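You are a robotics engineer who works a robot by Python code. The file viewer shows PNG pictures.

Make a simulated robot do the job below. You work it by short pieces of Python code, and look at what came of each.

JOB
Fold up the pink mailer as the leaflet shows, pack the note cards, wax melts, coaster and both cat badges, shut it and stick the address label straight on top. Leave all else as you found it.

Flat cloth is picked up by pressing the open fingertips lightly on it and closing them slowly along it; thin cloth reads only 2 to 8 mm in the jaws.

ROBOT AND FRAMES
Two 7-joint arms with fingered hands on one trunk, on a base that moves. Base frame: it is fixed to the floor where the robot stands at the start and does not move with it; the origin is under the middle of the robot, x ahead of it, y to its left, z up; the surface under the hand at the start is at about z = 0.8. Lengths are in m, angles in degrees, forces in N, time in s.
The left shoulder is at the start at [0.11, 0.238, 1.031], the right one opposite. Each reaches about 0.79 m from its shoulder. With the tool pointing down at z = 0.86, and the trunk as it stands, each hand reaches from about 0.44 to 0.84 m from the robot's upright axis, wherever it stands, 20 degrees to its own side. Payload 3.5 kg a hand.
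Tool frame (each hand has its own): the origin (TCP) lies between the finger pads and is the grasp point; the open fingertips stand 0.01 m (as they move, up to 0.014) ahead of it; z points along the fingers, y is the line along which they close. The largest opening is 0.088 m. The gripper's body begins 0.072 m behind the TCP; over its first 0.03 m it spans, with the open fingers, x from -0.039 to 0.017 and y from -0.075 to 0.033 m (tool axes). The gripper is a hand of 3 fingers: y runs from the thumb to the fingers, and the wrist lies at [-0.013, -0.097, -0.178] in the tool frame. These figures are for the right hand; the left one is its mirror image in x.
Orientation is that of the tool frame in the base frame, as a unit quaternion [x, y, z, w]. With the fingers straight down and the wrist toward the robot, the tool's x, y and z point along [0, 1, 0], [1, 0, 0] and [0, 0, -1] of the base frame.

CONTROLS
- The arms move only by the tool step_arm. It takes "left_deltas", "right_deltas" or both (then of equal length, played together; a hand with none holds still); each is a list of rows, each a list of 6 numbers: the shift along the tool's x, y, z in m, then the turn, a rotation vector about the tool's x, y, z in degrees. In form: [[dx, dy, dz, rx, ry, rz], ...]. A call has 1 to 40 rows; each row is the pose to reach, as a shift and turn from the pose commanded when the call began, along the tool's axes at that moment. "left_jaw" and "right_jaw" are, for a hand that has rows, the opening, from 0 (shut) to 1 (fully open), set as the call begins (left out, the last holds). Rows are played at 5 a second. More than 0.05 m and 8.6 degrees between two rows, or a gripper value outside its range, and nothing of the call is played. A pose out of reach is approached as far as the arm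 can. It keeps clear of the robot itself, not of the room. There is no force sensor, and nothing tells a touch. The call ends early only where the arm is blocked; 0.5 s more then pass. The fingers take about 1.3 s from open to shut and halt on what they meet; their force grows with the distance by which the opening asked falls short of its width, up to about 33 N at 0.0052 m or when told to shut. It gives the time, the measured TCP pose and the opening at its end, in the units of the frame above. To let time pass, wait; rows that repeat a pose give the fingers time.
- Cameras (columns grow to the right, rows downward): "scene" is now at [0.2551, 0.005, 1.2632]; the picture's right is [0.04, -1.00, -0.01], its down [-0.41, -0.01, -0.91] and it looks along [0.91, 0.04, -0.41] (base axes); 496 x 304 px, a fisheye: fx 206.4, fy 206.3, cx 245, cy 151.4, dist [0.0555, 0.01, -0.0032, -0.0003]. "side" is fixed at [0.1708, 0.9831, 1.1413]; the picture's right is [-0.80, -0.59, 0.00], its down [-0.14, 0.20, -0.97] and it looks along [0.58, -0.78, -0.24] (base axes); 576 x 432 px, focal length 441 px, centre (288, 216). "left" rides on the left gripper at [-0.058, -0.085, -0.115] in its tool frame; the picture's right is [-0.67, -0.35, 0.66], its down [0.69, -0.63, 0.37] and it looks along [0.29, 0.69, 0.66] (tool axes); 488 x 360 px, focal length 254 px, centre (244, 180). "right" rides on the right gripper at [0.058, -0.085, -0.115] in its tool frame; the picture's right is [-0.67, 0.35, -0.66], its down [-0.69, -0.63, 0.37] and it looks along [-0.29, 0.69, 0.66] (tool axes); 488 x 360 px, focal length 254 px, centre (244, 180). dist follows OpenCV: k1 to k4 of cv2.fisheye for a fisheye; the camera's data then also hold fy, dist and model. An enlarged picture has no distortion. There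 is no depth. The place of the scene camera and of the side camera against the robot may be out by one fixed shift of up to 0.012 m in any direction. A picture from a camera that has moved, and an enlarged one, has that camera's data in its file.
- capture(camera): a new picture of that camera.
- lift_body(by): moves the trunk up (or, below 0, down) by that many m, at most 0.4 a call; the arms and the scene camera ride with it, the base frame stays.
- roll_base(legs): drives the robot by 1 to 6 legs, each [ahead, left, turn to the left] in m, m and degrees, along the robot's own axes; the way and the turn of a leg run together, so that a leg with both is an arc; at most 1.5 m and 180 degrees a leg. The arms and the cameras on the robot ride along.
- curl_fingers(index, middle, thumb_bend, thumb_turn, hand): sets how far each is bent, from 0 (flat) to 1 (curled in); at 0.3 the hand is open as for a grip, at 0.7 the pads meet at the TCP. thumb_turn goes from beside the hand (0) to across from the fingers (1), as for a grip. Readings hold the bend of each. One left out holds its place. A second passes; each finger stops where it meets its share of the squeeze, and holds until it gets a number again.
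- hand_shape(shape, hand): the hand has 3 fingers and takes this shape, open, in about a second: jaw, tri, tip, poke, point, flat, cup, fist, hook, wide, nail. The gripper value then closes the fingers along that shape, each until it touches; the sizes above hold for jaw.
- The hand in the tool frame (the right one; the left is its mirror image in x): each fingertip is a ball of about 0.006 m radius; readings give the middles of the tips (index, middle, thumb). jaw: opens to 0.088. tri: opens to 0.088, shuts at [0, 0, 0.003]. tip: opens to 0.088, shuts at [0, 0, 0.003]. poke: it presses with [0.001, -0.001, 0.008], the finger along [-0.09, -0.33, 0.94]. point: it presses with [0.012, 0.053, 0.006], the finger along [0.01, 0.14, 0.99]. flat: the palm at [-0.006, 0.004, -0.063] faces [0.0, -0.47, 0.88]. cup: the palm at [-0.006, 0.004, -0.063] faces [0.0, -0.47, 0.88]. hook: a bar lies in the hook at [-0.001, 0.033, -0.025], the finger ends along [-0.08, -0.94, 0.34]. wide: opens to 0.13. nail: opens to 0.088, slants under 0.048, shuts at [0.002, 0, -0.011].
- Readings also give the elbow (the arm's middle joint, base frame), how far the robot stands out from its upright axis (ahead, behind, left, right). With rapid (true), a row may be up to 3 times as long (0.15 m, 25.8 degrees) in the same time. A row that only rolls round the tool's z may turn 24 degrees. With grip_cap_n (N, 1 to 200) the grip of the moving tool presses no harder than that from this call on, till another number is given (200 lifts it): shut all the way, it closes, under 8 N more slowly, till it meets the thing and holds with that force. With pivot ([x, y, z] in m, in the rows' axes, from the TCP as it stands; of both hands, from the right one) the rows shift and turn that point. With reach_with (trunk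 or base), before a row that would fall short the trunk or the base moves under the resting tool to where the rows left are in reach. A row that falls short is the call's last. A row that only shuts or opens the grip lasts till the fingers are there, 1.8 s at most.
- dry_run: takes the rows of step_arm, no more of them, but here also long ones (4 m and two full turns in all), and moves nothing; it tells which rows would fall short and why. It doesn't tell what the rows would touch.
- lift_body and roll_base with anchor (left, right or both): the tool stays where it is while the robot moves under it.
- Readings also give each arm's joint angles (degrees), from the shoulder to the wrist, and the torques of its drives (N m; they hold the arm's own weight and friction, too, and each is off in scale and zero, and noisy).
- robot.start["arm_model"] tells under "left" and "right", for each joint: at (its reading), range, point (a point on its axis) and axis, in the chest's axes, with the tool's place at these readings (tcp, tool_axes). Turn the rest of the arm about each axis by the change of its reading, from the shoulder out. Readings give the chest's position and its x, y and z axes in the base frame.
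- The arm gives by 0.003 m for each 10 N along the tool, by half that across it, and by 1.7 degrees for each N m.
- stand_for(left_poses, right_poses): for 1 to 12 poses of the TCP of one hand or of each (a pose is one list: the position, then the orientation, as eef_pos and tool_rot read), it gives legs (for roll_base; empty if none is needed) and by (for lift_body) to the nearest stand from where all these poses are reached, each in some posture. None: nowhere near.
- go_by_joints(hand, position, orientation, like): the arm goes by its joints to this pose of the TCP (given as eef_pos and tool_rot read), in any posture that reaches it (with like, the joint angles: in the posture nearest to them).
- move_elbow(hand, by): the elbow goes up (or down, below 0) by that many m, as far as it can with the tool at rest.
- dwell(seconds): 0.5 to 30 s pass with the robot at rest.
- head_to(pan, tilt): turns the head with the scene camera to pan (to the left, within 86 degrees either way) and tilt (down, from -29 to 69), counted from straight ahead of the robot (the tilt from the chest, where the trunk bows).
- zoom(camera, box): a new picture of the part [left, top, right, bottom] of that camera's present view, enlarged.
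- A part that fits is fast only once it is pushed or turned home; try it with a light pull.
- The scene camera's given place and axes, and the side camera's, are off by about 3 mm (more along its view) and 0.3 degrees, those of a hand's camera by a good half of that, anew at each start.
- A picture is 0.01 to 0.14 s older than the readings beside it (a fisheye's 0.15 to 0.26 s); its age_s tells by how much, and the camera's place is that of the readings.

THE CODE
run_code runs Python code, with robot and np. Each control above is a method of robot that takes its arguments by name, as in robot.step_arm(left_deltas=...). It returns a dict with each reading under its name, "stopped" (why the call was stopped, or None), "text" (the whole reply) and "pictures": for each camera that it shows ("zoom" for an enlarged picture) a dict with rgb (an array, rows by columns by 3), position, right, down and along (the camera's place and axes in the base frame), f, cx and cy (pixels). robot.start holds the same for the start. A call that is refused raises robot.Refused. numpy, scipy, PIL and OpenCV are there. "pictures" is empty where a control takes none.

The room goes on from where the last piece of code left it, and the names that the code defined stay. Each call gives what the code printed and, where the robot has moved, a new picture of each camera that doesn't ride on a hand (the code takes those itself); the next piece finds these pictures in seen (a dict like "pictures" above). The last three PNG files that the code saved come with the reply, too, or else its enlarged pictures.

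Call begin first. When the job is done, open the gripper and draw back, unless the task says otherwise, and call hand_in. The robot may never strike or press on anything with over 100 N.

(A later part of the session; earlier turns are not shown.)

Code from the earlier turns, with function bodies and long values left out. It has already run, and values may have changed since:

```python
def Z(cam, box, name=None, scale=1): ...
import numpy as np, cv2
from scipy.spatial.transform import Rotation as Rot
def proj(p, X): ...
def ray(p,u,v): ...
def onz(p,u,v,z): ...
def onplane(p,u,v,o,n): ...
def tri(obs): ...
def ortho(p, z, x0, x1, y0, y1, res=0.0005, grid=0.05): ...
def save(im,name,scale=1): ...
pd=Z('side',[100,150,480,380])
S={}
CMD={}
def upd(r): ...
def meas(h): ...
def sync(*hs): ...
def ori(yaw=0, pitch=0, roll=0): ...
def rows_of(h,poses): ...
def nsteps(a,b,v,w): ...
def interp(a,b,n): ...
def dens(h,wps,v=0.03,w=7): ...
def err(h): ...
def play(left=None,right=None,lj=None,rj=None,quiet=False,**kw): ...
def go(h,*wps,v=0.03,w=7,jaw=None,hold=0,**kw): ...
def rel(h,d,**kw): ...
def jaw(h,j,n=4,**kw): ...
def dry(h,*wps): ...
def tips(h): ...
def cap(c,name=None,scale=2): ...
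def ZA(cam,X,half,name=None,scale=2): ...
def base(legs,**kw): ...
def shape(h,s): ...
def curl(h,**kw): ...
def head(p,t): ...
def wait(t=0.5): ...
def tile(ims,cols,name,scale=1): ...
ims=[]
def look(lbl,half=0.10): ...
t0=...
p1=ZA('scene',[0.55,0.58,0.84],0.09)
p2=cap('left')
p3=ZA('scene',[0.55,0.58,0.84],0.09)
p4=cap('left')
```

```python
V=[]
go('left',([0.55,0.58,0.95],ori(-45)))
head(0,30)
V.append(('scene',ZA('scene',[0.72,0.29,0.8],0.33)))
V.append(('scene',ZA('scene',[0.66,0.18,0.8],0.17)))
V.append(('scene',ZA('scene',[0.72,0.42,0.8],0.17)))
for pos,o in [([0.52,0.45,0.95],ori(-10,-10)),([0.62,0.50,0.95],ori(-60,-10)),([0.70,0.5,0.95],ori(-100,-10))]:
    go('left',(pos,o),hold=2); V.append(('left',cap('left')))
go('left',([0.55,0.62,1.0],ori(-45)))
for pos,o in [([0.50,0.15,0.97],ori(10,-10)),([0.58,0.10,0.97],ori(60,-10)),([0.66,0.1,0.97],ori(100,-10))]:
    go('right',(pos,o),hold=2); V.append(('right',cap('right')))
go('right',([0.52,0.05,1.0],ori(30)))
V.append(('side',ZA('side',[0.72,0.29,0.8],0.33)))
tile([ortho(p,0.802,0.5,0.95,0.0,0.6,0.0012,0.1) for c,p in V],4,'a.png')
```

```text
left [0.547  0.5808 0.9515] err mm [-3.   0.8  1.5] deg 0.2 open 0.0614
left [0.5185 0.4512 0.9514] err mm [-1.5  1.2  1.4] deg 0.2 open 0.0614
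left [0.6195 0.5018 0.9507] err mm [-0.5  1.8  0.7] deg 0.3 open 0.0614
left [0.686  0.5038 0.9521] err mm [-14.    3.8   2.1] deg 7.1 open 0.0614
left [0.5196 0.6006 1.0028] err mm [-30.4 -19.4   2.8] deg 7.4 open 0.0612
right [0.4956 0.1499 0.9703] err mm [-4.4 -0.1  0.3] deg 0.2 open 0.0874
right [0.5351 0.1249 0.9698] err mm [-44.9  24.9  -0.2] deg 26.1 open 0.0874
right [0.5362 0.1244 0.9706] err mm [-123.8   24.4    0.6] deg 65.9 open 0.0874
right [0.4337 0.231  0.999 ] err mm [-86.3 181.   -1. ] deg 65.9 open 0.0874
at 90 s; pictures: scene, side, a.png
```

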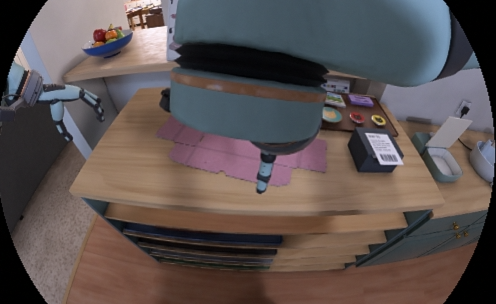

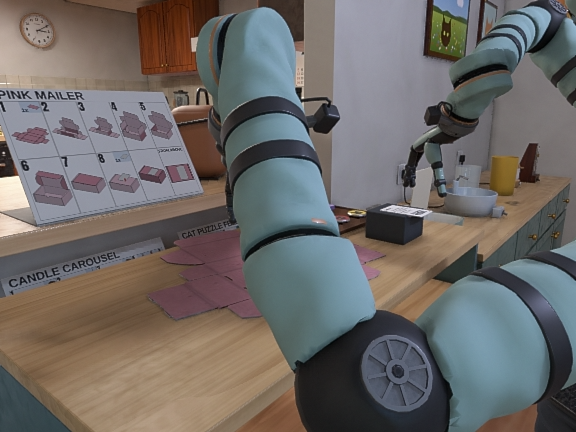

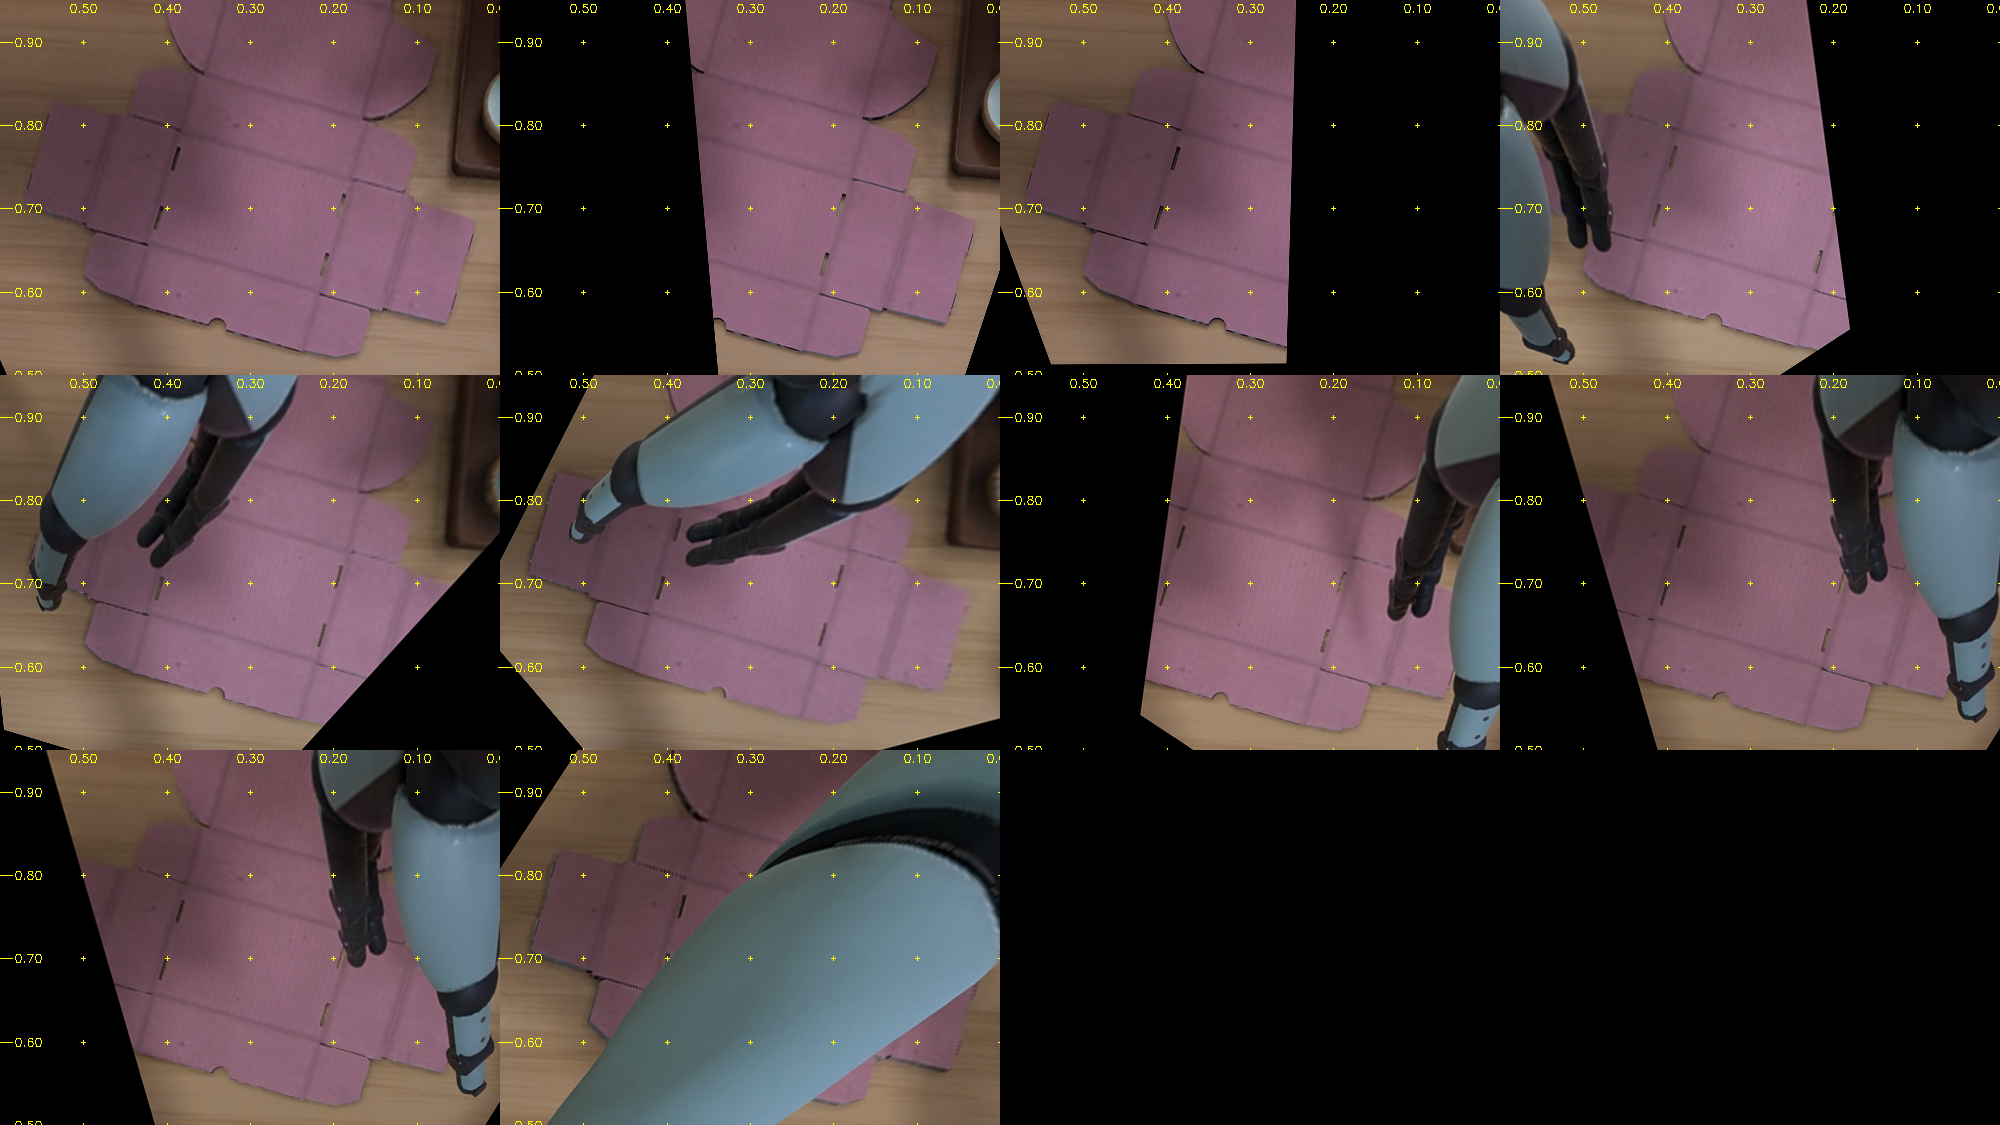

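```python
print(S['text'])
sync()
r=dry('right',([0.52,0.05,1.0],ori(30))); print(r.keys())
r=dry('right',([0.58,0.10,0.97],ori(60,-10)))
r=dry('left',([0.70,0.5,0.95],ori(-100,-10)))
```

```text
time_s: 89.7
left_eef_pos: [0.52, 0.6046, 1.0012]
left_tool_rot: [0.898, 0.44, 0.003, -0.001]
left_opening: 0.0612
left_shape: jaw
left_bend: [0.41, 0.42, 0.43, 0.99]
left_fingertips: [[-0.0055, 0.037, 0.004], [0.0085, 0.0369, 0.004], [-0.0002, -0.0368, 0.0027]]
left_joint angles: [55.5, 69.2, 6.7, 106.3, 129.0, -122.5, 41.5]
left_joint torques: [9.67, 7.62, 4.16, 0.52, 0.07, 0.22, 0.01]
left_elbow: [0.2683, 0.7669, 0.9794]
right_eef_pos: [0.4337, 0.231, 0.999]
right_tool_rot: [0.891, 0.455, 0.001, 0.002]
right_opening: 0.0874
right_shape: jaw
right_bend: [0.3, 0.3, 0.3, 0.97]
right_fingertips: [[0.0046, 0.049, 0.0019], [-0.0097, 0.05, 0.0032], [-0.0005, -0.0504, 0.0005]]
right_joint angles: [153.3, 45.6, -101.7, 119.7, -111.7, 107.6, -82.7]
right_joint torques: [12.59, 3.53, 5.34, -4.01, -0.23, 0.08, -0.01]
right_elbow: [0.3138, 0.0093, 1.2807]
right joints allow a turn about the tool's z of: [260.0, -90.0]
trunk travel left (down, up): [-0.125, 0.33]
robot x, y, heading: [0.0005, 0.2786, 0.1]
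stands out: [0.579, 0.238, 0.567, 0.336]
chest position: [0.0581, 0.2786, 1.0377]
chest axes: [[0.9579, 0.0033, -0.2871], [-0.0038, 1.0, -0.0014], [0.2871, 0.0024, 0.9579]]
head pan, tilt: [0.0, 30.0]
every row is in reach
right fingertips at the last pose, as now bent (base frame): [[0.56, 0.079, 0.998], [0.568, 0.067, 0.997], [0.477, 0.025, 0.999]]
dict_keys(['stopped', 'text', 'every row is in reach', 'right fingertips at the last pose, as now bent (base frame)', 'pictures'])
right hand would fall short: row 1 (row 1: joint 7 at its end (1 is at the shoulder); short by 0.05 m and 24.0 degrees; another posture of the arm reaches the last pose; with reach_with the robot looks for a place from which the rows are in reach)
right fingertips at the last pose, as now bent (base frame): [[0.6, 0.144, 0.96], [0.612, 0.138, 0.959], [0.555, 0.057, 0.978]]
left hand would fall short: row 1 (row 1: the arm is stretched; short by 0.021 m and 6.0 degrees; no clear posture reaches the last pose from here; it does with the base 0.1 m ahead and 0.0 to the left; it does with the tool turned by [17.0, -24.0, -4.0] degrees about the base axes; with reach_with the robot looks for a place from which the rows are in reach)
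left fingertips at the last pose, as now bent (base frame): [[0.688, 0.464, 0.94], [0.702, 0.461, 0.94], [0.705, 0.534, 0.955]]
at 90 s; pictures: scene, side
```

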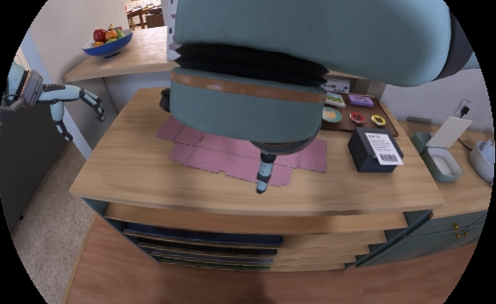

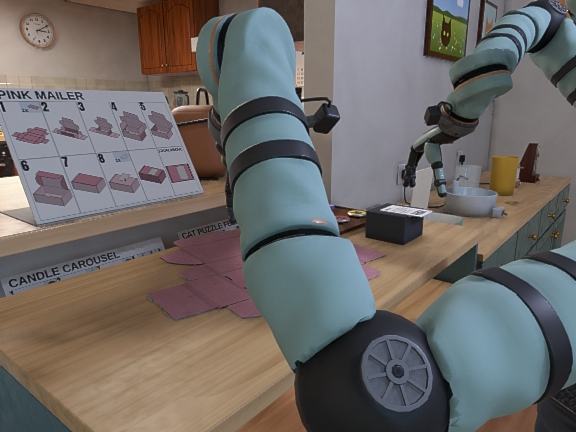

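```python
lib3 = r'''
from scipy.optimize import least_squares
AM=robot.start['arm_model']
def chest():
    return np.array(S['chest position'],float), np.array(S['chest axes'],float).T
def fk(h,q,ch=None,full=False):
    m=AM[h]; Rm=np.eye(3); t=np.zeros(3); pts=[]; axs=[]
    for i in range(7):
        p=np.array(m['point'][i]); a=np.array(m['axis'][i]); a=a/np.linalg.norm(a)
        pts.append(Rm@p+t); axs.append(Rm@a)
        Ri=Rot.from_rotvec(a*np.radians(q[i]-m['at'][i])).as_matrix()
        t=t+Rm@(p-Ri@p); Rm=Rm@Ri
    tcp=Rm@np.array(m['tcp'])+t; T=Rm@np.array(m['tool_axes']).T
    c,C=ch or chest()
    if full: return C@tcp+c, Rot.from_matrix(C@T), np.array(pts)@C.T+c, np.array(axs)@C.T
    return C@tcp+c, Rot.from_matrix(C@T)
def jac(h,q,ch=None,at=None):
    p,r,pts,axs=fk(h,q,ch,True)
    if at is not None: p=at
    return np.vstack([np.cross(axs,p-pts).T,axs.T])
def ik(h,pos,rot,q0,ch=None,it=60):
    rg=np.array(AM[h]['range']); q=np.array(q0,float); ch=ch or chest()
    for _ in range(it):
        p,r,pts,axs=fk(h,q,ch,True)
        e=np.r_[np.array(pos)-p,(rot*r.inv()).as_rotvec()*0.3]
        if np.linalg.norm(e)<2e-4: break
        J=np.vstack([np.cross(axs,p-pts).T,axs.T*0.3])
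        dq=J.T@np.linalg.solve(J@J.T+1e-4*np.eye(6),e)
        dq*=min(1,0.3/np.abs(dq).max())
        q=np.clip(q+np.degrees(dq),rg[:,0]+2,rg[:,1]-2)
    return q,np.linalg.norm(e)
def Q(h): return np.array(S[h+'_joint angles'],float)
def reach_ok(a):
    r=robot.dry_run(**{k:v for k,v in a.items() if k.endswith('deltas')})
    if 'every row is in reach' not in r['text'] or 'fall short' in r['text']:
        print(r['text']); return False
    return True
def play(left=None,right=None,lj=None,rj=None,quiet=False,check=True,**kw):
    P={h:list(x) for h,x in(('left',left),('right',right)) if x is not None}
    n=max(len(x) for x in P.values())
    for h in P: P[h]+= [P[h][-1]]*(n-len(P[h]))
    for i in range(0,n,40):
        a=dict(kw)
        for h in P: a[h+'_deltas']=rows_of(h,P[h][i:i+40])
        if check and not reach_ok(a): raise RuntimeError('out of reach, not played (chunk %d)'%i)
        if i==0:
            if lj is not None: a['left_jaw']=lj
            if rj is not None: a['right_jaw']=rj
        r=upd(robot.step_arm(**a))
        for h in P: CMD[h]=(np.array(P[h][i:i+40][-1][0],float),P[h][i:i+40][-1][1])
        big=any(np.linalg.norm(err(h)[0])>12 or err(h)[1]>4 for h in P)
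        if r['stopped'] or 'short' in r['text'] or big:
            print('STOPPED:',r['stopped'],[l for l in r['text'].split('\n') if 'short' in l or 'block' in l])
            for h in P: print(h,'err',np.round(err(h)[0],1),round(err(h)[1],1))
            for h in P: resync(h)
            raise RuntimeError('stopped')
    if not quiet:
        for h in P: print(h,np.round(meas(h)[0],4),'err mm',np.round(err(h)[0],1),'deg %.1f'%err(h)[1],'open',S[h+'_opening'])
    return r
def resync(h):
    sync(h)
def gbj(h,pos,rot,like=None):
    a=dict(hand=h,position=[float(x) for x in pos],orientation=[float(x) for x in rot.as_quat()])
    if like is not None: a['like']=[float(x) for x in like]
    r=upd(robot.go_by_joints(**a)); CMD[h]=(np.array(pos,float),rot)
    print(h,r['stopped'],'err',np.round(err(h)[0],1),round(err(h)[1],1),S[h+'_joint angles'])
    if np.linalg.norm(err(h)[0])>6 or err(h)[1]>2: sync(h)
    return r
'''
open('lib3.py','w').write(lib3); exec(lib3)
for h in ('left','right'):
    p,r=fk(h,Q(h)); print(h,p-meas(h)[0],np.degrees((r.inv()*meas(h)[1]).magnitude()))
ql=Q('left')
import itertools
pl_,rl_=fk('left',ql)
for sg in itertools.product([1,-1],repeat=7):
    p,r=fk('right',ql*np.array(sg))
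    if np.linalg.norm(p-[pl_[0],2*0.2786-pl_[1],pl_[2]])<0.02: print(sg,p,r.as_quat(),rl_.as_quat())
```

```text
left [-0.00547419 -0.00164352  0.00394442] 0.2909264217723984
right [-0.00458104 -0.00069942  0.00391872] 0.2407064053295809
(1, 1, 1, 1, 1, 1, 1) [ 0.51699264 -0.04347675  1.00573481] [ 4.36756761e-01  8.99561281e-01 -5.46337980e-04  5.72138684e-03] [8.97889809e-01 4.40188662e-01 5.27468139e-03 1.06230564e-04]
at 90 s; pictures: none, as the robot has not moved
```

```python
go('right',([0.48,0.0,1.06],ori(10)))
q,e=ik('right',[0.48,-0.04,1.06],ori(30),ql); print(np.round(q),e)
gbj('right',[0.48,-0.04,1.06],ori(30),q)
print(S['right_elbow'])
go('right',([0.52,-0.02,1.0],ori(45)))
```

```text
right [ 4.7790e-01 -4.0000e-04  1.0601e+00] err mm [-2.1 -0.4  0.1] deg 0.5 open 0.0874
[  59.   81.    6.  111.  136. -121.   55.] 0.00016270246018930797
right None err [-1.1 -0.4  2.5] 0.3 [59.2, 89.6, 1.7, 110.9, 136.9, -110.3, 48.5]
[0.2254, -0.2415, 1.0621]
right [ 0.5176 -0.0208  0.9997] err mm [-2.4 -0.8 -0.3] deg 0.3 open 0.0875
at 98 s; pictures: scene, side
```

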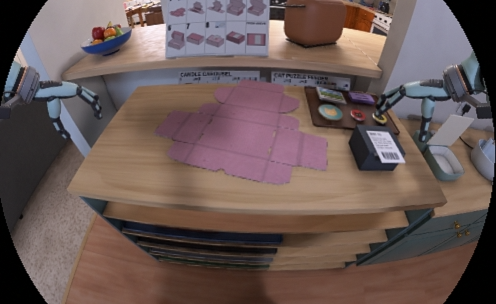

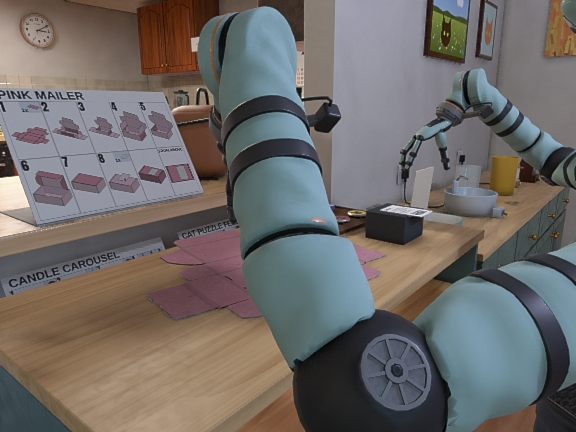

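```python
lib4=r'''
BX=dict(o=np.array([0.696,0.300,0.8]),psi=-15.5)
def RB(): return Rot.from_euler('z',BX['psi'],degrees=True)
def B(a,b,z=0): return BX['o']+RB().apply([a,b,z])
def toB(X): return RB().inv().apply(np.array(X)-BX['o'])
def orthoB(p,z,a0,a1,b0,b1,res=0.0005,grid=0.05):
    xs=np.arange(a1,a0,-res); ys=np.arange(b1,b0,-res)
    Y,X=np.meshgrid(ys,xs)
    P=np.stack([X,Y,np.full_like(X,z)],-1)@RB().as_matrix().T+BX['o']
    uv=proj(p,P).astype(np.float32)
    im=cv2.remap(p['rgb'],uv[...,0]-0.5,uv[...,1]-0.5,cv2.INTER_CUBIC)
    if grid:
        for gx in np.arange(np.ceil(a0/grid)*grid,a1,grid):
            r=int(round((a1-gx)/res)); cv2.putText(im,'%d'%round(gx*1000),(2,r+4),0,0.4,(255,255,0),1)
            for gy in np.arange(np.ceil(b0/grid)*grid,b1,grid):
                c=int(round((b1-gy)/res)); cv2.drawMarker(im,(c,r),(255,255,0),cv2.MARKER_CROSS,5,1)
        for gy in np.arange(np.ceil(b0/grid)*grid,b1,grid):
            c=int(round((b1-gy)/res)); cv2.putText(im,'%d'%round(gy*1000),(c-12,12),0,0.4,(255,255,0),1)
    return im
def enh(im,k=2.0):
    m=cv2.GaussianBlur(im,(0,0),25).astype(float)
    return np.clip((im-m)*k+m*1.2,0,255).astype(np.uint8)
'''
open('lib4.py','w').write(lib4); exec(lib4)
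p=V[0][1]
save(enh(orthoB(p,0.002,-0.17,0.37,-0.29,0.29,0.0005)),'a.png')
```

```text
at 98 s; pictures: a.png
```

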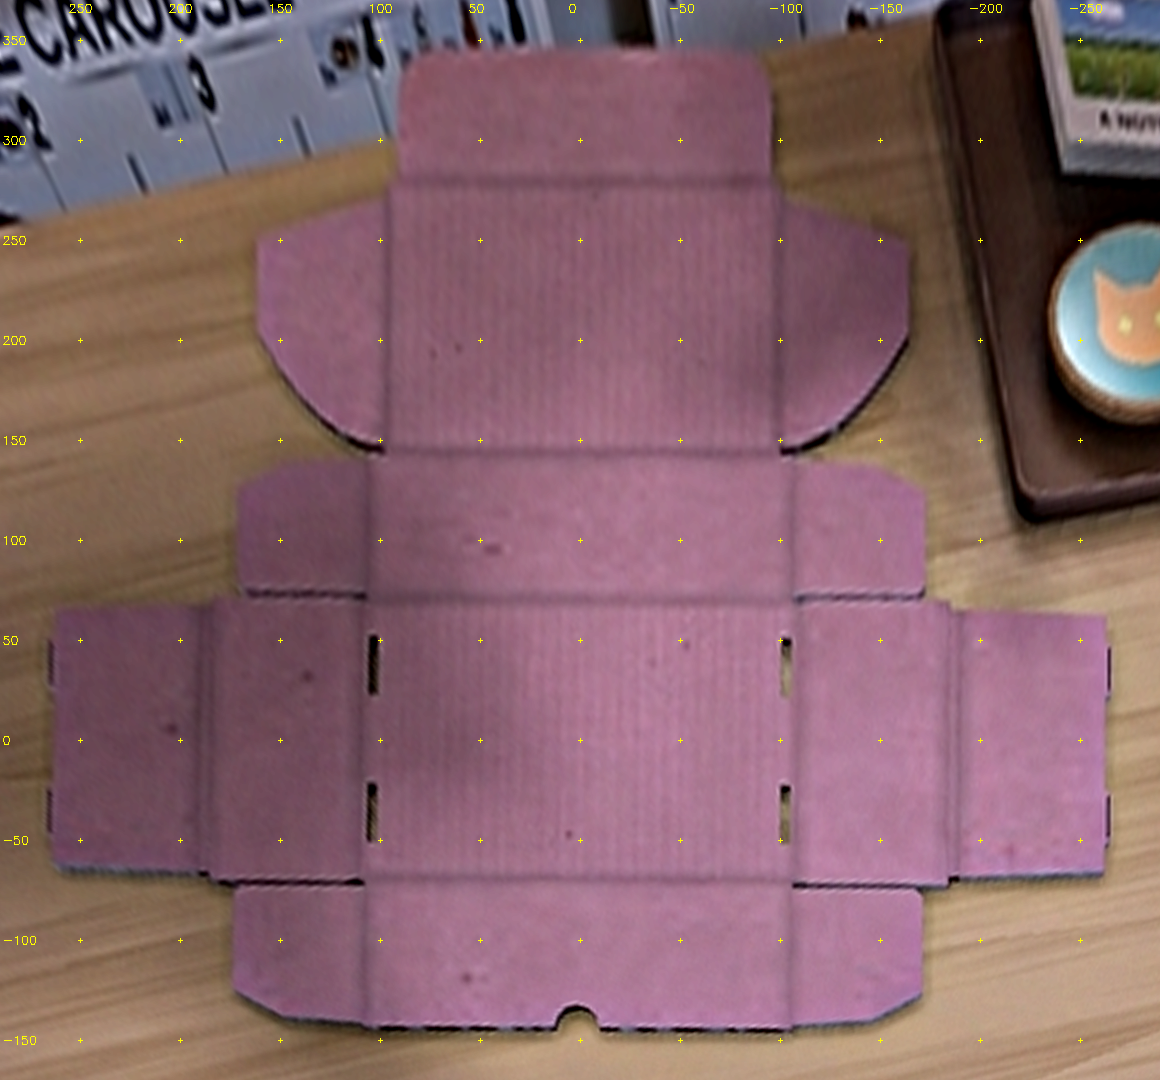

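```python
V.append(('side',pd))
pside0=ZA('side',[0.72,0.29,0.8],0.33)
feat=[(0.037,0.1035),(-0.036,0.104),(0.036,-0.103),(-0.037,-0.102),(-0.138,0.001),(-0.071,0.115),(-0.072,-0.115),(0.072,-0.115),(0.072,0.115),(0.145,-0.105),(0.145,0.105),(-0.071,-0.178),(0.07,-0.178),(-0.071,0.178)]
def bp(im):
    g=im[...,0].astype(np.float32)+im[...,2].astype(np.float32)
    g=np.log(g+10); return cv2.GaussianBlur(g,(0,0),2)-cv2.GaussianBlur(g,(0,0),10)
res=0.0005
O=[bp(orthoB(p,0.002,-0.2,0.22,-0.25,0.25,res,0)) for c,p in V]
obs=[]
for k,(c,p) in enumerate(V):
    out=[]
    for j,(a,b) in enumerate(feat):
        r=int((0.22-a)/res); cc=int((0.25-b)/res); h=44; s=36
        T=O[0][r-h:r+h,cc-h:cc+h]; I=O[k][r-h-s:r+h+s,cc-h-s:cc+h+s]
        M=cv2.matchTemplate(I,T,cv2.TM_CCOEFF_NORMED); _,mx,_,loc=cv2.minMaxLoc(M)
        if mx>0.6 and I.std()>1e-3:
            da=-(loc[1]-s)*res; db=-(loc[0]-s)*res
            out.append((j,round(da*1000,1),round(db*1000,1))); obs.append((k,j,proj(p,B(a+da,b+db,0.002))))
    print(k,c,out)
```

```text
0 scene [(0, 0.0, 0.0), (1, 0.0, 0.0), (2, 0.0, 0.0), (3, 0.0, 0.0), (4, 0.0, 0.0), (5, 0.0, 0.0), (6, 0.0, 0.0), (7, 0.0, 0.0), (8, 0.0, 0.0), (9, 0.0, 0.0), (10, 0.0, 0.0), (11, 0.0, 0.0), (12, 0.0, 0.0), (13, 0.0, 0.0)]
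1 scene [(2, 0.5, 0.5), (3, 0.5, 0.0), (6, 0.5, 0.0), (7, 0.5, 0.0), (9, 0.5, 0.0), (11, 0.0, 0.0), (12, 0.5, 0.0)]
2 scene [(0, 0.5, 0.5), (1, 0.5, 0.5), (4, 0.5, 0.0), (5, 0.0, 0.5), (8, 0.5, 0.5), (10, 0.5, 0.5), (13, 0.0, 0.0)]
3 left [(0, 1.0, 4.0), (1, 2.0, 3.5), (4, 4.0, 5.5), (5, 3.0, 4.0), (8, 0.0, 4.0), (10, -1.5, 3.5)]
4 left [(1, 4.0, 0.5), (2, 2.5, 4.5), (3, 3.5, 4.5), (4, 6.5, 3.0), (5, 5.5, 0.5), (6, 5.0, 4.5), (7, 2.5, 4.5), (9, 1.5, 6.0), (12, 2.5, 6.5), (13, 5.5, 0.0)]
5 left [(1, 6.0, -0.5), (2, 3.0, 3.0), (3, 4.5, 3.5), (4, 7.0, 1.5), (5, 7.0, -0.5), (6, 6.0, 5.0), (7, 3.5, 3.5), (11, 6.5, 6.5), (12, 4.0, 6.0), (13, 7.0, -1.5)]
6 right [(2, -2.5, -1.5), (3, -1.5, -1.0), (4, 2.0, -3.5), (6, 0.0, -1.0), (7, -3.5, -1.5), (9, -5.5, -2.0), (10, -5.5, -9.0), (11, 0.0, 1.0)]
7 right [(0, -1.5, -7.0), (1, -0.5, -7.0), (3, -0.5, -1.5), (4, 2.5, -4.0), (5, 1.5, -8.5), (6, 0.5, -2.0), (8, -2.0, -7.0), (10, -3.0, -8.5), (11, 0.5, 0.0)]
8 right [(0, -1.5, -6.0), (1, 0.5, -6.0), (3, 0.0, -0.5), (4, 2.5, -2.5), (5, 2.0, -6.5), (6, 0.5, -0.5), (8, -2.0, -6.0), (10, -3.0, -7.5), (11, 0.5, 1.0)]
9 side [(0, 4.5, -6.5), (1, 4.5, -7.0), (5, 5.5, 12.5), (8, 4.5, -6.0), (10, 3.5, -3.0), (11, 4.5, -4.0), (13, 4.5, -5.5)]
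10 side [(0, 4.5, -6.5), (1, 4.0, -7.5), (2, 3.5, -5.5), (3, 3.5, -5.5), (4, 5.0, -5.0), (5, 5.0, -6.5), (6, 5.0, -4.5), (7, 4.0, -4.5), (8, 4.5, -6.0), (9, 3.0, -3.0), (10, 3.5, -3.5), (11, 4.5, -3.5), (13, 4.5, -6.0)]
at 98 s; pictures: 157_zoom.png
```

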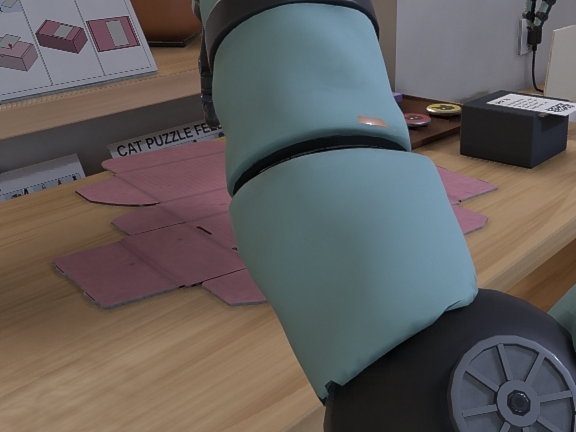

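```python
def corr(p,d):
    q=dict(p); M=np.array([p['right'],p['down'],p['along']]).T
    q['position']=p['position']+M@d[:3]+(d[6:9] if len(d)>6 else 0)
    M2=M@Rot.from_rotvec(d[3:6]).as_matrix()
    q['right'],q['down'],q['along']=M2.T
    return q
ob=[o for o in obs if not(o[0]==9) and o[0] not in (1,2)]
cams=['scene','side','left','right']; nf=len(feat); nv=len(V)
def unpack(x):
    F=x[:2*nf].reshape(nf,2); z=x[2*nf]; C=x[2*nf+1:2*nf+1+36].reshape(4,9); W=x[2*nf+37:].reshape(nv,6); return F,z,C,W
def resid(x):
    F,z,C,W=unpack(x); r=[]
    PP=[corr(corr(p,C[cams.index(c)]),W[k]) for k,(c,p) in enumerate(V)]
    for k,j,uv in ob:
        X=onz(PP[k],uv[0],uv[1],z); r+=list((toB(X)[:2]-F[j])/0.0006)
    r.append((z-0.8017)/0.0007)
    for i,c in enumerate(cams):
        big=i<2
        r+=list(C[i,:3]/(0.002 if big else 0.0012))+list(C[i,3:6]/np.radians(0.2 if big else 0.12))+list(C[i,6:]/(0.006 if big else 1e-5))
    for k,(c,p) in enumerate(V):
        r+=list(W[k,:3]/(0.0007 if c!='side' else 1e-5))+list(W[k,3:]/np.radians(0.12 if c!='side' else 1e-3))
    return np.array(r)
x0=np.r_[np.array(feat).ravel(),0.802,np.zeros(36+6*nv)]
sol=least_squares(resid,x0,x_scale=0.001,loss='soft_l1'); F,z,C,W=unpack(sol.x)
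print(z,np.sqrt(np.mean(resid(sol.x)[:2*len(ob)]**2))*0.6)
for i,c in enumerate(cams): print(c,np.round(C[i,:3]*1000,1),np.round(np.degrees(C[i,3:6]),2),np.round(C[i,6:]*1000,1))
print(np.round(np.c_[np.array(feat),F]*1000,1))
print(np.round(W[:,:3]*1000,1),np.round(np.degrees(W[:,3:]),2))
```

```text
0.8014691735124978 0.3935729268129211
scene [-0.1 -0.   0.8] [0.06 0.01 0.06] [ 6.9  0.6 -6.7]
side [-0.4  0.3  0.1] [0.02 0.11 0.01] [ 3.8  2.2 -3. ]
left [ 2.8 -0.7 -1.5] [ 0.18  0.01 -0.04] [-0. -0.  0.]
right [ 0.9 -0.8 -0.1] [ 0.27 -0.    0.03] [0. 0. 0.]
[[  37.   103.5   38.2  102.6]
 [ -36.   104.   -34.1  102.9]
 [  36.  -103.    36.4 -101.4]
 [ -37.  -102.   -35.8 -100. ]
 [-138.     1.  -134.6    1.8]
 [ -71.   115.   -68.   113.8]
 [ -72.  -115.   -69.8 -112.9]
 [  72.  -115.    72.4 -113.1]
 [  72.   115.    72.9  114.2]
 [ 145.  -105.   144.4 -102.5]
 [ 145.   105.   145.1  103.5]
 [ -71.  -178.   -68.8 -174.6]
 [  70.  -178.    70.5 -174.8]
 [ -71.   178.   -68.2  176.4]]
[[-0.  -0.   0.1]
 [ 0.  -0.  -0. ]
 [-0.   0.  -0. ]
 [ 0.5 -0.2 -0.3]
 [-0.2  0.1  0.1]
 [ 0.1 -0.1 -0.2]
 [-0.1  0.  -0.6]
 [ 0.3 -0.6  0.4]
 [ 0.1  0.2  0.1]
 [ 0.   0.   0. ]
 [-0.   0.   0. ]] [[ 0.02  0.    0.02]
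 [-0.    0.   -0.  ]
 [ 0.    0.    0.  ]
 [ 0.09  0.04 -0.  ]
 [-0.02 -0.02  0.03]
 [ 0.05 -0.01 -0.08]
 [ 0.12 -0.02  0.02]
 [ 0.03 -0.01  0.04]
 [ 0.    0.03 -0.02]
 [-0.    0.   -0.  ]
 [ 0.    0.    0.  ]]
at 98 s; pictures: none, as the robot has not moved
```

```python
CAL={c:C[i].copy() for i,c in enumerate(cams)}
print({k:list(np.round(v,5)) for k,v in CAL.items()})
def cap(c,name=None,scale=2):
    p=corr(robot.capture(camera=c)['pictures'][c],CAL[c])
    if name: save(p['rgb'],name,scale)
    return p
def Z(cam, box, name=None, scale=1):
    p=corr(robot.zoom(camera=cam, box=box)['pictures']['zoom'],CAL[cam])
    if name: save(p['rgb'],name,scale)
    return p
BX['o']=B(0.0011,0.0007); 
go('left',([0.62,0.44,1.0],ori(-35)),jaw=1)
# right hand pose with its camera looking along left tool x
def campose(h,cpos,look,yaw,pitch):
    cl=np.array([0.058 if h=='right' else -0.058,-0.085,-0.115]); al=np.array([-0.29 if h=='right' else 0.29,0.69,0.66])
    r=ori(yaw,pitch); return np.array(cpos)-r.apply(cl), r, r.apply(al)
tx=ori(-35).apply([1,0,0]); cp=np.array([0.62,0.44,1.045])-0.36*tx
pos,r,al=campose('right',cp,None,45,35); print(pos,al,tx)
go('right',(pos,r))
ims=[]
def prof(lbl):
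    p,r=meas('left'); pic=ZA('right',p+r.apply([0,-0.02,-0.06]),0.16)
    ys=np.arange(-0.14,0.11,0.0005); zs=np.arange(-0.2,0.02,0.0005); Y,Zz=np.meshgrid(ys,zs)
    P=np.stack([0*Y,Y,Zz],-1)@r.as_matrix().T+p; uv=proj(pic,P).astype(np.float32)
    im=cv2.remap(pic['rgb'],uv[...,0]-.5,uv[...,1]-.5,cv2.INTER_CUBIC); im=np.clip(im*1.5,0,255).astype(np.uint8)
    for y in np.arange(-0.12,0.11,0.02):
        for z in np.arange(-0.18,0.02,0.02): cv2.drawMarker(im,(int(round((y+0.14)/0.0005)),int(round((z+0.2)/0.0005))),(255,0,0) if abs(y)<1e-6 or abs(z)<1e-6 else (255,255,0),cv2.MARKER_CROSS,5,1)
    for t in S['left_fingertips']: cv2.circle(im,(int(round((t[1]+0.14)/0.0005)),int(round((t[2]+0.2)/0.0005))),12,(0,255,0),1)
    cv2.putText(im,lbl,(5,20),0,0.7,(255,255,0),2); ims.append(im); print(lbl,S['left_bend'],S['left_fingertips'])
prof('jaw1')
jaw('left',0.04,quiet=True); prof('jaw0')
shape('left','nail'); jaw('left',0.45,quiet=True); prof('nail.45')
shape('left','poke'); prof('poke')
shape('left','point'); prof('point')
shape('left','flat'); prof('flat')
tile(ims,3,'a.png')
```

```text
{'scene': [np.float64(-6e-05), np.float64(-2e-05), np.float64(0.00075), np.float64(0.00109), np.float64(0.00017), np.float64(0.00097), np.float64(0.00687), np.float64(0.00056), np.float64(-0.00669)], 'side': [np.float64(-0.00043), np.float64(0.00029), np.float64(0.0001), np.float64(0.00036), np.float64(0.00192), np.float64(0.00019), np.float64(0.0038), np.float64(0.00216), np.float64(-0.00303)], 'left': [np.float64(0.00282), np.float64(-0.00075), np.float64(-0.00154), np.float64(0.00306), np.float64(0.00011), np.float64(-0.00068), np.float64(-0.0), np.float64(-0.0), np.float64(0.0)], 'right': [np.float64(0.00093), np.float64(-0.00076), np.float64(-0.00013), np.float64(0.0048), np.float64(-7e-05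), np.float64(0.00052), np.float64(0.0), np.float64(0.0), np.float64(0.0)]}
left [0.617  0.4386 0.9982] err mm [-3.  -1.4 -1.8] deg 0.4 open 0.0871
[0.55040073 0.19996912 0.99955151] [ 0.87241092  0.46228899 -0.14487261] [0.57357644 0.81915204 0.        ]
right [0.5504 0.1993 0.9985] err mm [-0.  -0.7 -1.1] deg 0.3 open 0.0875
jaw1 [0.31, 0.3, 0.33, 0.97] [[-0.0048, 0.0477, 0.0021], [0.01, 0.0509, 0.0044], [-0.0002, -0.0496, 0.0013]]
jaw0 [0.62, 0.69, 0.71, 1.0] [[-0.0054, 0.0111, 0.0045], [0.0096, 0.0073, 0.003], [0.0001, -0.0067, 0.0023]]
nail.45 [0.6, 0.93, 0.39, 1.0] [[-0.0009, 0.0259, -0.0113], [0.0077, -0.0035, -0.0397], [-0.001, -0.0259, -0.0108]]
poke [0.71, 0.91, 1.0, 0.93] [[-0.0023, 0.0018, 0.0027], [0.0086, -0.0039, -0.0368], [-0.0087, 0.0023, -0.0313]]
point [0.27, 0.96, 0.97, 0.59] [[-0.0109, 0.0519, 0.001], [0.0078, -0.0062, -0.0431], [-0.016, 0.0284, -0.022]]
flat [0.02, 0.03, 0.34, 0.18] [[-0.0105, 0.0774, -0.016], [0.0087, 0.0867, -0.0122], [-0.036, 0.0461, -0.039]]
at 115 s; pictures: scene, side, a.png
```

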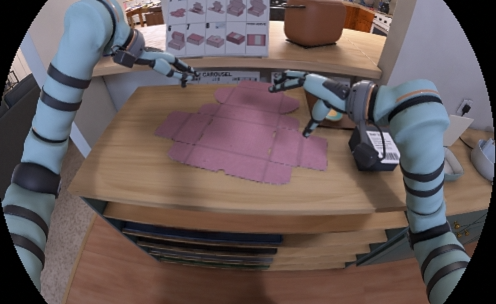

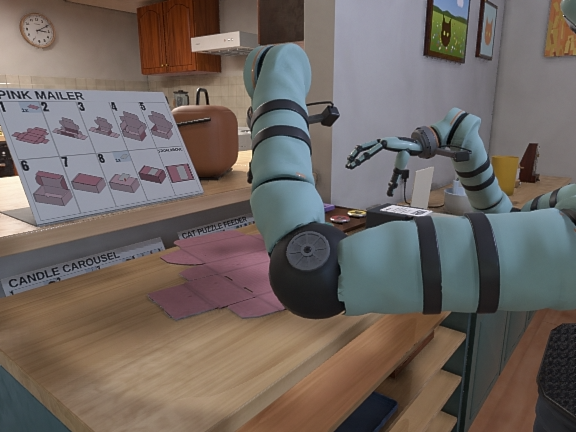

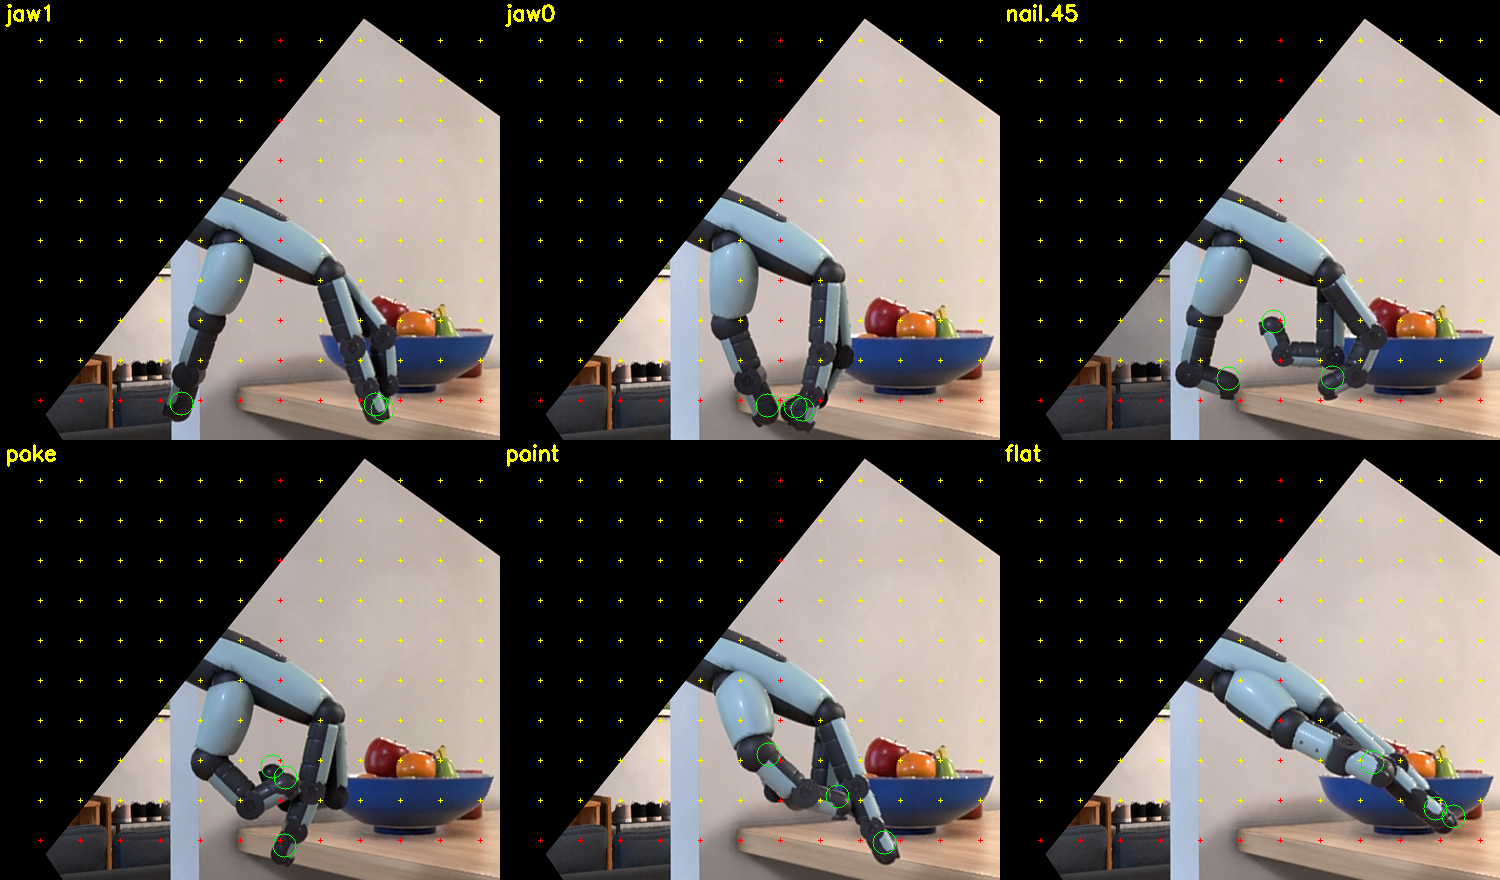

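```python
lib5=r'''
def TQ(h): return np.array(S[h+'_joint torques'],float)
WT=1/np.array([0.35,0.35,0.2,0.2,0.04,0.04,0.04])
def force(h,t0,at=None):
    # external force on the hand, base frame
    if at is None: at=tips(h)[0]
    J=jac(h,Q(h),at=np.array(at)+[-0.005,-0.001,0.004])[:3]
    A=-J.T*WT[:,None]; 
    return np.linalg.solve(A.T@A+0.02*np.eye(3),A.T@((TQ(h)-t0)*WT))
def TIP(h,i=0): return np.array(S[h+'_fingertips'][i],float)
def at_tip(tip,X,rot): return (np.array(X,float)-rot.apply(tip),rot)
def touch(h,d,maxd,step=0.0005,fth=2.0,verbose=True,i=0):
    d=np.array(d,float); d/=np.linalg.norm(d); p0=CMD[h][0].copy(); T=[]
    for k in range(1,int(maxd/step)+1):
        play(**{h:[(p0+d*step*k,CMD[h][1])]*2},quiet=True,check=(k==1))
        if len(T)<3: T.append(TQ(h)); continue
        f=force(h,np.mean(T,0),tips(h)[i])
        if verbose: print('%.4f'%(CMD[h][0]@np.abs(d)),np.round(f,1),np.round(TIP(h,i)*1000,1),np.round(err(h)[0],1))
        if -f@d>fth: return True,np.mean(T,0)
        if -f@d<0.4 and len(T)<8: T.append(TQ(h))
    return False,np.mean(T,0)
'''
open('lib5.py','w').write(lib5); exec(lib5)
shape('left','poke'); shape('right','poke')
tl=np.array([-0.001,0.003,0.003]); tr=np.array([0.001,0.003,0.003])
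print(TIP('left'),TIP('right'))
go('right',([0.58,0.12,0.98],ori(45)))
go('left',at_tip(tl,B(0,0.085,0.06),ori(-45,10)),at_tip(tl,B(0,0.085,0.014),ori(-45,10)),v=0.02)
go('right',at_tip(tr,B(0,-0.085,0.06),ori(35,10)),at_tip(tr,B(0,-0.085,0.014),ori(35,10)),v=0.02)
ok,TL0=touch('left',[0,0,-1],0.012,fth=3)
ok,TR0=touch('right',[0,0,-1],0.012,fth=3)
print(tips('left')[0],tips('right')[0])
```

```text
[-0.0021 -0.0011  0.0022] [0.0012 0.0042 0.003 ]
right [0.5818 0.1192 0.9786] err mm [ 1.8 -0.8 -1.4] deg 0.3 open 0.0
left [0.7186 0.3852 0.8162] err mm [ 0.4 -0.3 -0.2] deg 0.2 open 0.0001
right [0.6714 0.2147 0.8161] err mm [-0.9 -1.  -0.3] deg 0.2 open 0.0
0.8144 [ 0.4 -0.2 -0.4] [-1.8  1.   2.1] [-1.4 -1.9  0.4]
0.8139 [-0.   0.1  0.5] [-1.8  1.   2.1] [-1.4 -1.8  1. ]
0.8134 [ 1.1 -0.6 -0.7] [-1.8  1.   2.1] [-0.6 -0.9  0.1]
0.8129 [-0.   0.1  0.3] [-1.8  1.   2.1] [-0.6 -0.8  0.7]
0.8124 [ 0.4 -0.2 -0.1] [-1.8  1.   2.1] [-0.9 -1.3  0.9]
0.8119 [-0.2  0.3  0.3] [-1.8  1.   2.1] [-0.4 -1.7  0.5]
0.8114 [-0.1  0.1  0. ] [-1.8  1.   2.1] [-0.4 -1.6  1. ]
0.8109 [-0.4  0.1  1.4] [-2.8  0.6  3.5] [-0.2 -1.6  1.1]
0.8104 [ 0.8 -0.5  0.5] [-1.7 -0.8  2.4] [-0.3 -1.9  0.7]
0.8099 [0.2 0.1 1.4] [-2.  -2.8  2.1] [-0.7 -1.8  0.8]
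0.8094 [-0.6  0.4  3.6] [-2.1 -1.1  2. ] [-1.8 -0.9  1.2]
0.8144 [-0.3 -0.4  0.5] [ 2.3 -0.4  2.4] [-1.5  0.   0.6]
0.8139 [ 0.1  0.  -0.1] [ 2.3 -0.4  2.4] [-1.1 -1.3 -1. ]
0.8134 [ 0.7  0.4 -0.5] [ 2.3 -0.4  2.4] [-1.  -1.3 -0.5]
0.8129 [ 0.3  0.1 -0. ] [ 2.3 -0.4  2.4] [-0.2 -1.4 -0.7]
0.8124 [ 0.1  0.1 -0.2] [ 2.3 -0.4  2.4] [-0.7  1.6 -0.5]
0.8119 [-0.5 -0.5  0.8] [ 2.3 -0.4  2.4] [-0.9  1.6 -0.3]
0.8114 [-0.1 -0.4  1.9] [ 2.3 -0.4  2.4] [-0.9  1.6  0.1]
0.8109 [-0.1  0.   1.6] [ 2.3 -0.4  2.4] [-1.1  1.6  0.5]
0.8104 [ 0.1 -0.5  4.6] [1.9 1.1 3.5] [-1.1 -0.3  0.5]
[0.71594724 0.38138731 0.8078585 ] [0.67149099 0.21793125 0.8076476 ]
at 141 s; pictures: scene, side
```

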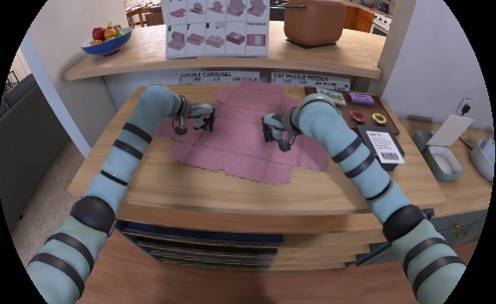

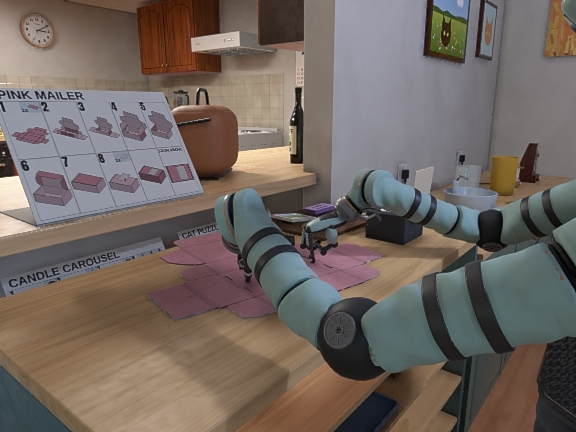

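```python
def drag(o1,psi1,hands=('left','right'),v=0.006):
    o0=BX['o'].copy(); psi0=BX['psi']; o1=np.array(o1,float)
    n=max(2,int(max(np.linalg.norm(o1-o0),abs(np.radians(psi1-psi0))*0.12)/v)); P={}
    for h in hands:
        p,r=CMD[h]; P[h]=[]
        for t in np.arange(1,n+1)/n:
            d=Rot.from_euler('z',(psi1-psi0)*t,degrees=True)
            P[h].append((o0+(o1-o0)*t+d.apply(p-o0),d*r))
    play(**P); BX['o']=o1; BX['psi']=psi1
drag([0.66,0.315,0.8],-10)
print(force('left',TL0),force('right',TR0),TIP('left'),TIP('right'))
p=ZA('scene',B(0.05,0),0.33)
save(orthoB(p,0.002,-0.17,0.37,-0.29,0.29,0.0007),'a.png')
```

```text
left [0.6718 0.4014 0.8103] err mm [-0.9 -0.3  0.9] deg 0.2 open 0.0001
right [0.6431 0.2284 0.811 ] err mm [-0.1  0.1  0.6] deg 0.2 open 0.0
[ 0.2923506  -0.02587307  2.3050187 ] [-0.38402395 -0.44255721  4.33757639] [-0.0026  0.0012  0.0036] [0.0023 0.001  0.0009]
at 143 s; pictures: scene, side, a.png
```

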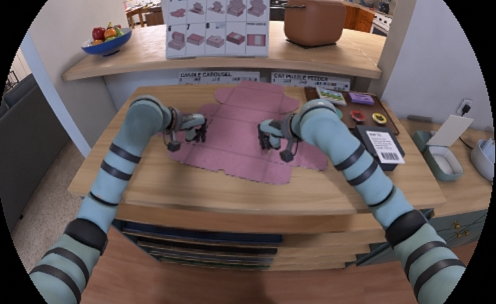

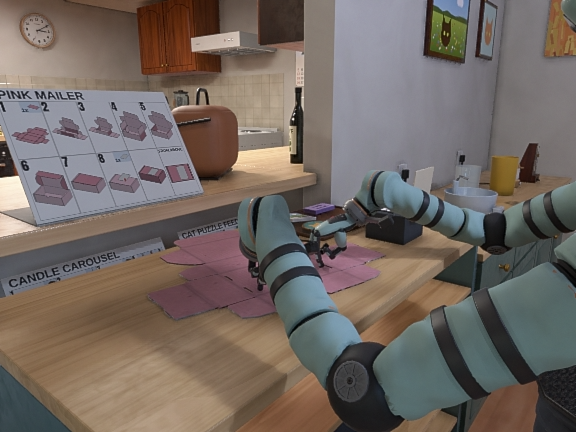

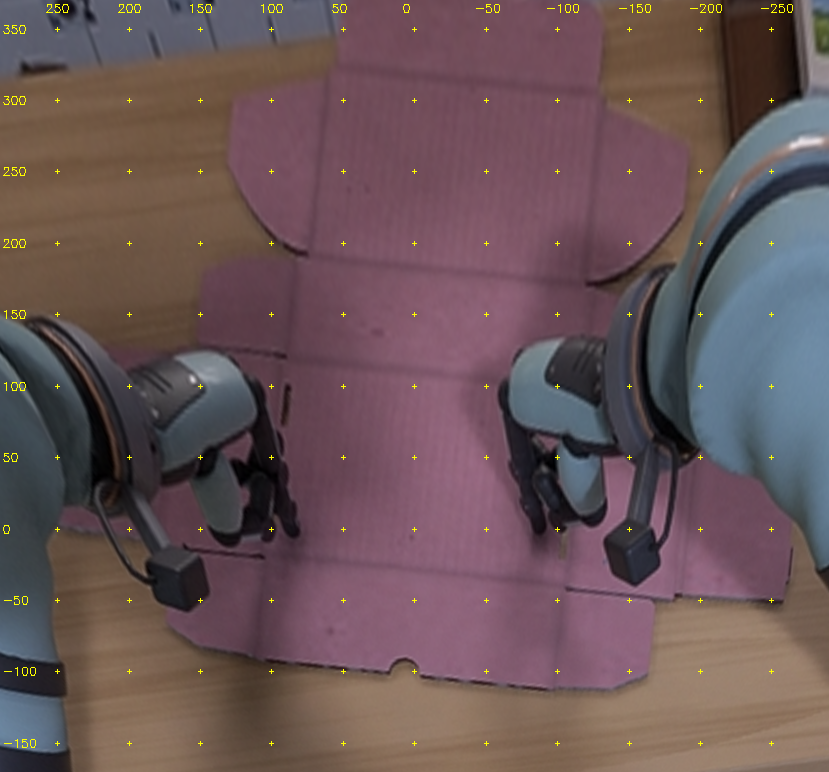

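```python
BX['o']=np.array([0.696,0.300,0.8]); BX['psi']=-15.5; BX['o']=B(0.0011,0.0007)
play(left=dens('left',[(CMD['left'][0]+[0,0,0.04],None)]),right=dens('right',[(CMD['right'][0]+[0,0,0.04],None)]))
shape('left','point'); shape('right','point')
PL=np.array([-0.011,0.053,0.0005]); PR=np.array([0.011,0.053,0.0005])
print(TIP('left'),TIP('right'))
go('left',at_tip(PL,B(0,0.085,0.04),ori(-45,8)),at_tip(PL,B(0,0.085,0.0125),ori(-45,8)),v=0.02)
go('right',at_tip(PR,B(0,-0.085,0.04),ori(35,8)),at_tip(PR,B(0,-0.085,0.0125),ori(35,8)),v=0.02)
ok,TL0=touch('left',[0,0,-1],0.014,fth=3,step=0.0007)
ok,TR0=touch('right',[0,0,-1],0.014,fth=3,step=0.0007)
print(tips('left')[0],tips('right')[0])
```

```text
left [0.6714 0.4017 0.8493] err mm [-1.3  0.  -0.1] deg 0.2 open 0.0001
right [0.6431 0.2263 0.8486] err mm [-0.1 -2.  -1.8] deg 0.4 open 0.0
[-0.0107  0.0487  0.0016] [0.0108 0.0507 0.0017]
left [0.6889 0.4254 0.8036] err mm [-1.7 -1.8 -2. ] deg 0.2 open 0.0001
right [0.6354 0.1788 0.805 ] err mm [-2.4 -0.5 -0.6] deg 0.3 open 0.0
0.8028 [-0.9  0.1 -0.1] [-11.9  53.4  -0.4] [-0.9 -1.  -1.2]
0.8021 [ 0.4 -0.4 -0.4] [-11.9  53.4  -0.4] [-0.9 -1.1 -0.4]
0.8014 [-0.1 -0.2 -0.1] [-11.9  53.4  -0.4] [-0.8 -2.1  0.3]
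0.8007 [0.1 0.1 0.1] [-11.9  53.4  -0.4] [-1.3 -1.2 -0. ]
0.8000 [ 0.1 -0.   0.2] [-11.9  53.4  -0.4] [-1.4 -0.4  1.2]
0.7993 [-0.3 -0.3  0.6] [-11.   52.9   0.5] [-1.3 -0.6  1.4]
0.7986 [-0.8  0.4  2. ] [-11.7  52.6  -0.4] [-1.2 -0.5  2.2]
0.7979 [-1.1  0.9  3. ] [-11.7  52.6  -0.4] [-1.1 -2.   0.1]
0.7972 [-0.8  0.2  3.4] [-10.6  53.3  -0.2] [-1.2 -2.1  0.5]
0.8028 [0.1 0.1 0.1] [10.8 52.   0.2] [ 0.6 -0.   0.4]
0.8021 [-1.3 -1.   0.8] [11.2 53.  -0.4] [ 0.  -0.6  0.4]
0.8014 [ 0.   0.1 -0. ] [11.2 53.  -0.4] [ 0.   0.3 -0.1]
0.8007 [-0.   0.   0.8] [10.7 52.8 -0.7] [-0.1  0.3  0.1]
0.8000 [-0.1 -0.3  1.2] [12.1 52.9  0. ] [0.4 0.2 0.4]
0.7993 [0.4 0.3 1.6] [11.7 52.8 -0.4] [-0.5 -0.4 -0. ]
0.7986 [0.9 0.5 1.8] [11.2 53.2 -0.6] [-1.4 -0.2  0.7]
0.7979 [-0.2 -0.5  3.2] [11.8 52.7 -1.3] [-1.5 -0.1  1.1]
[0.71863327 0.38029292 0.80527117] [0.67225097 0.2185461  0.80781089]
at 165 s; pictures: scene, side
```

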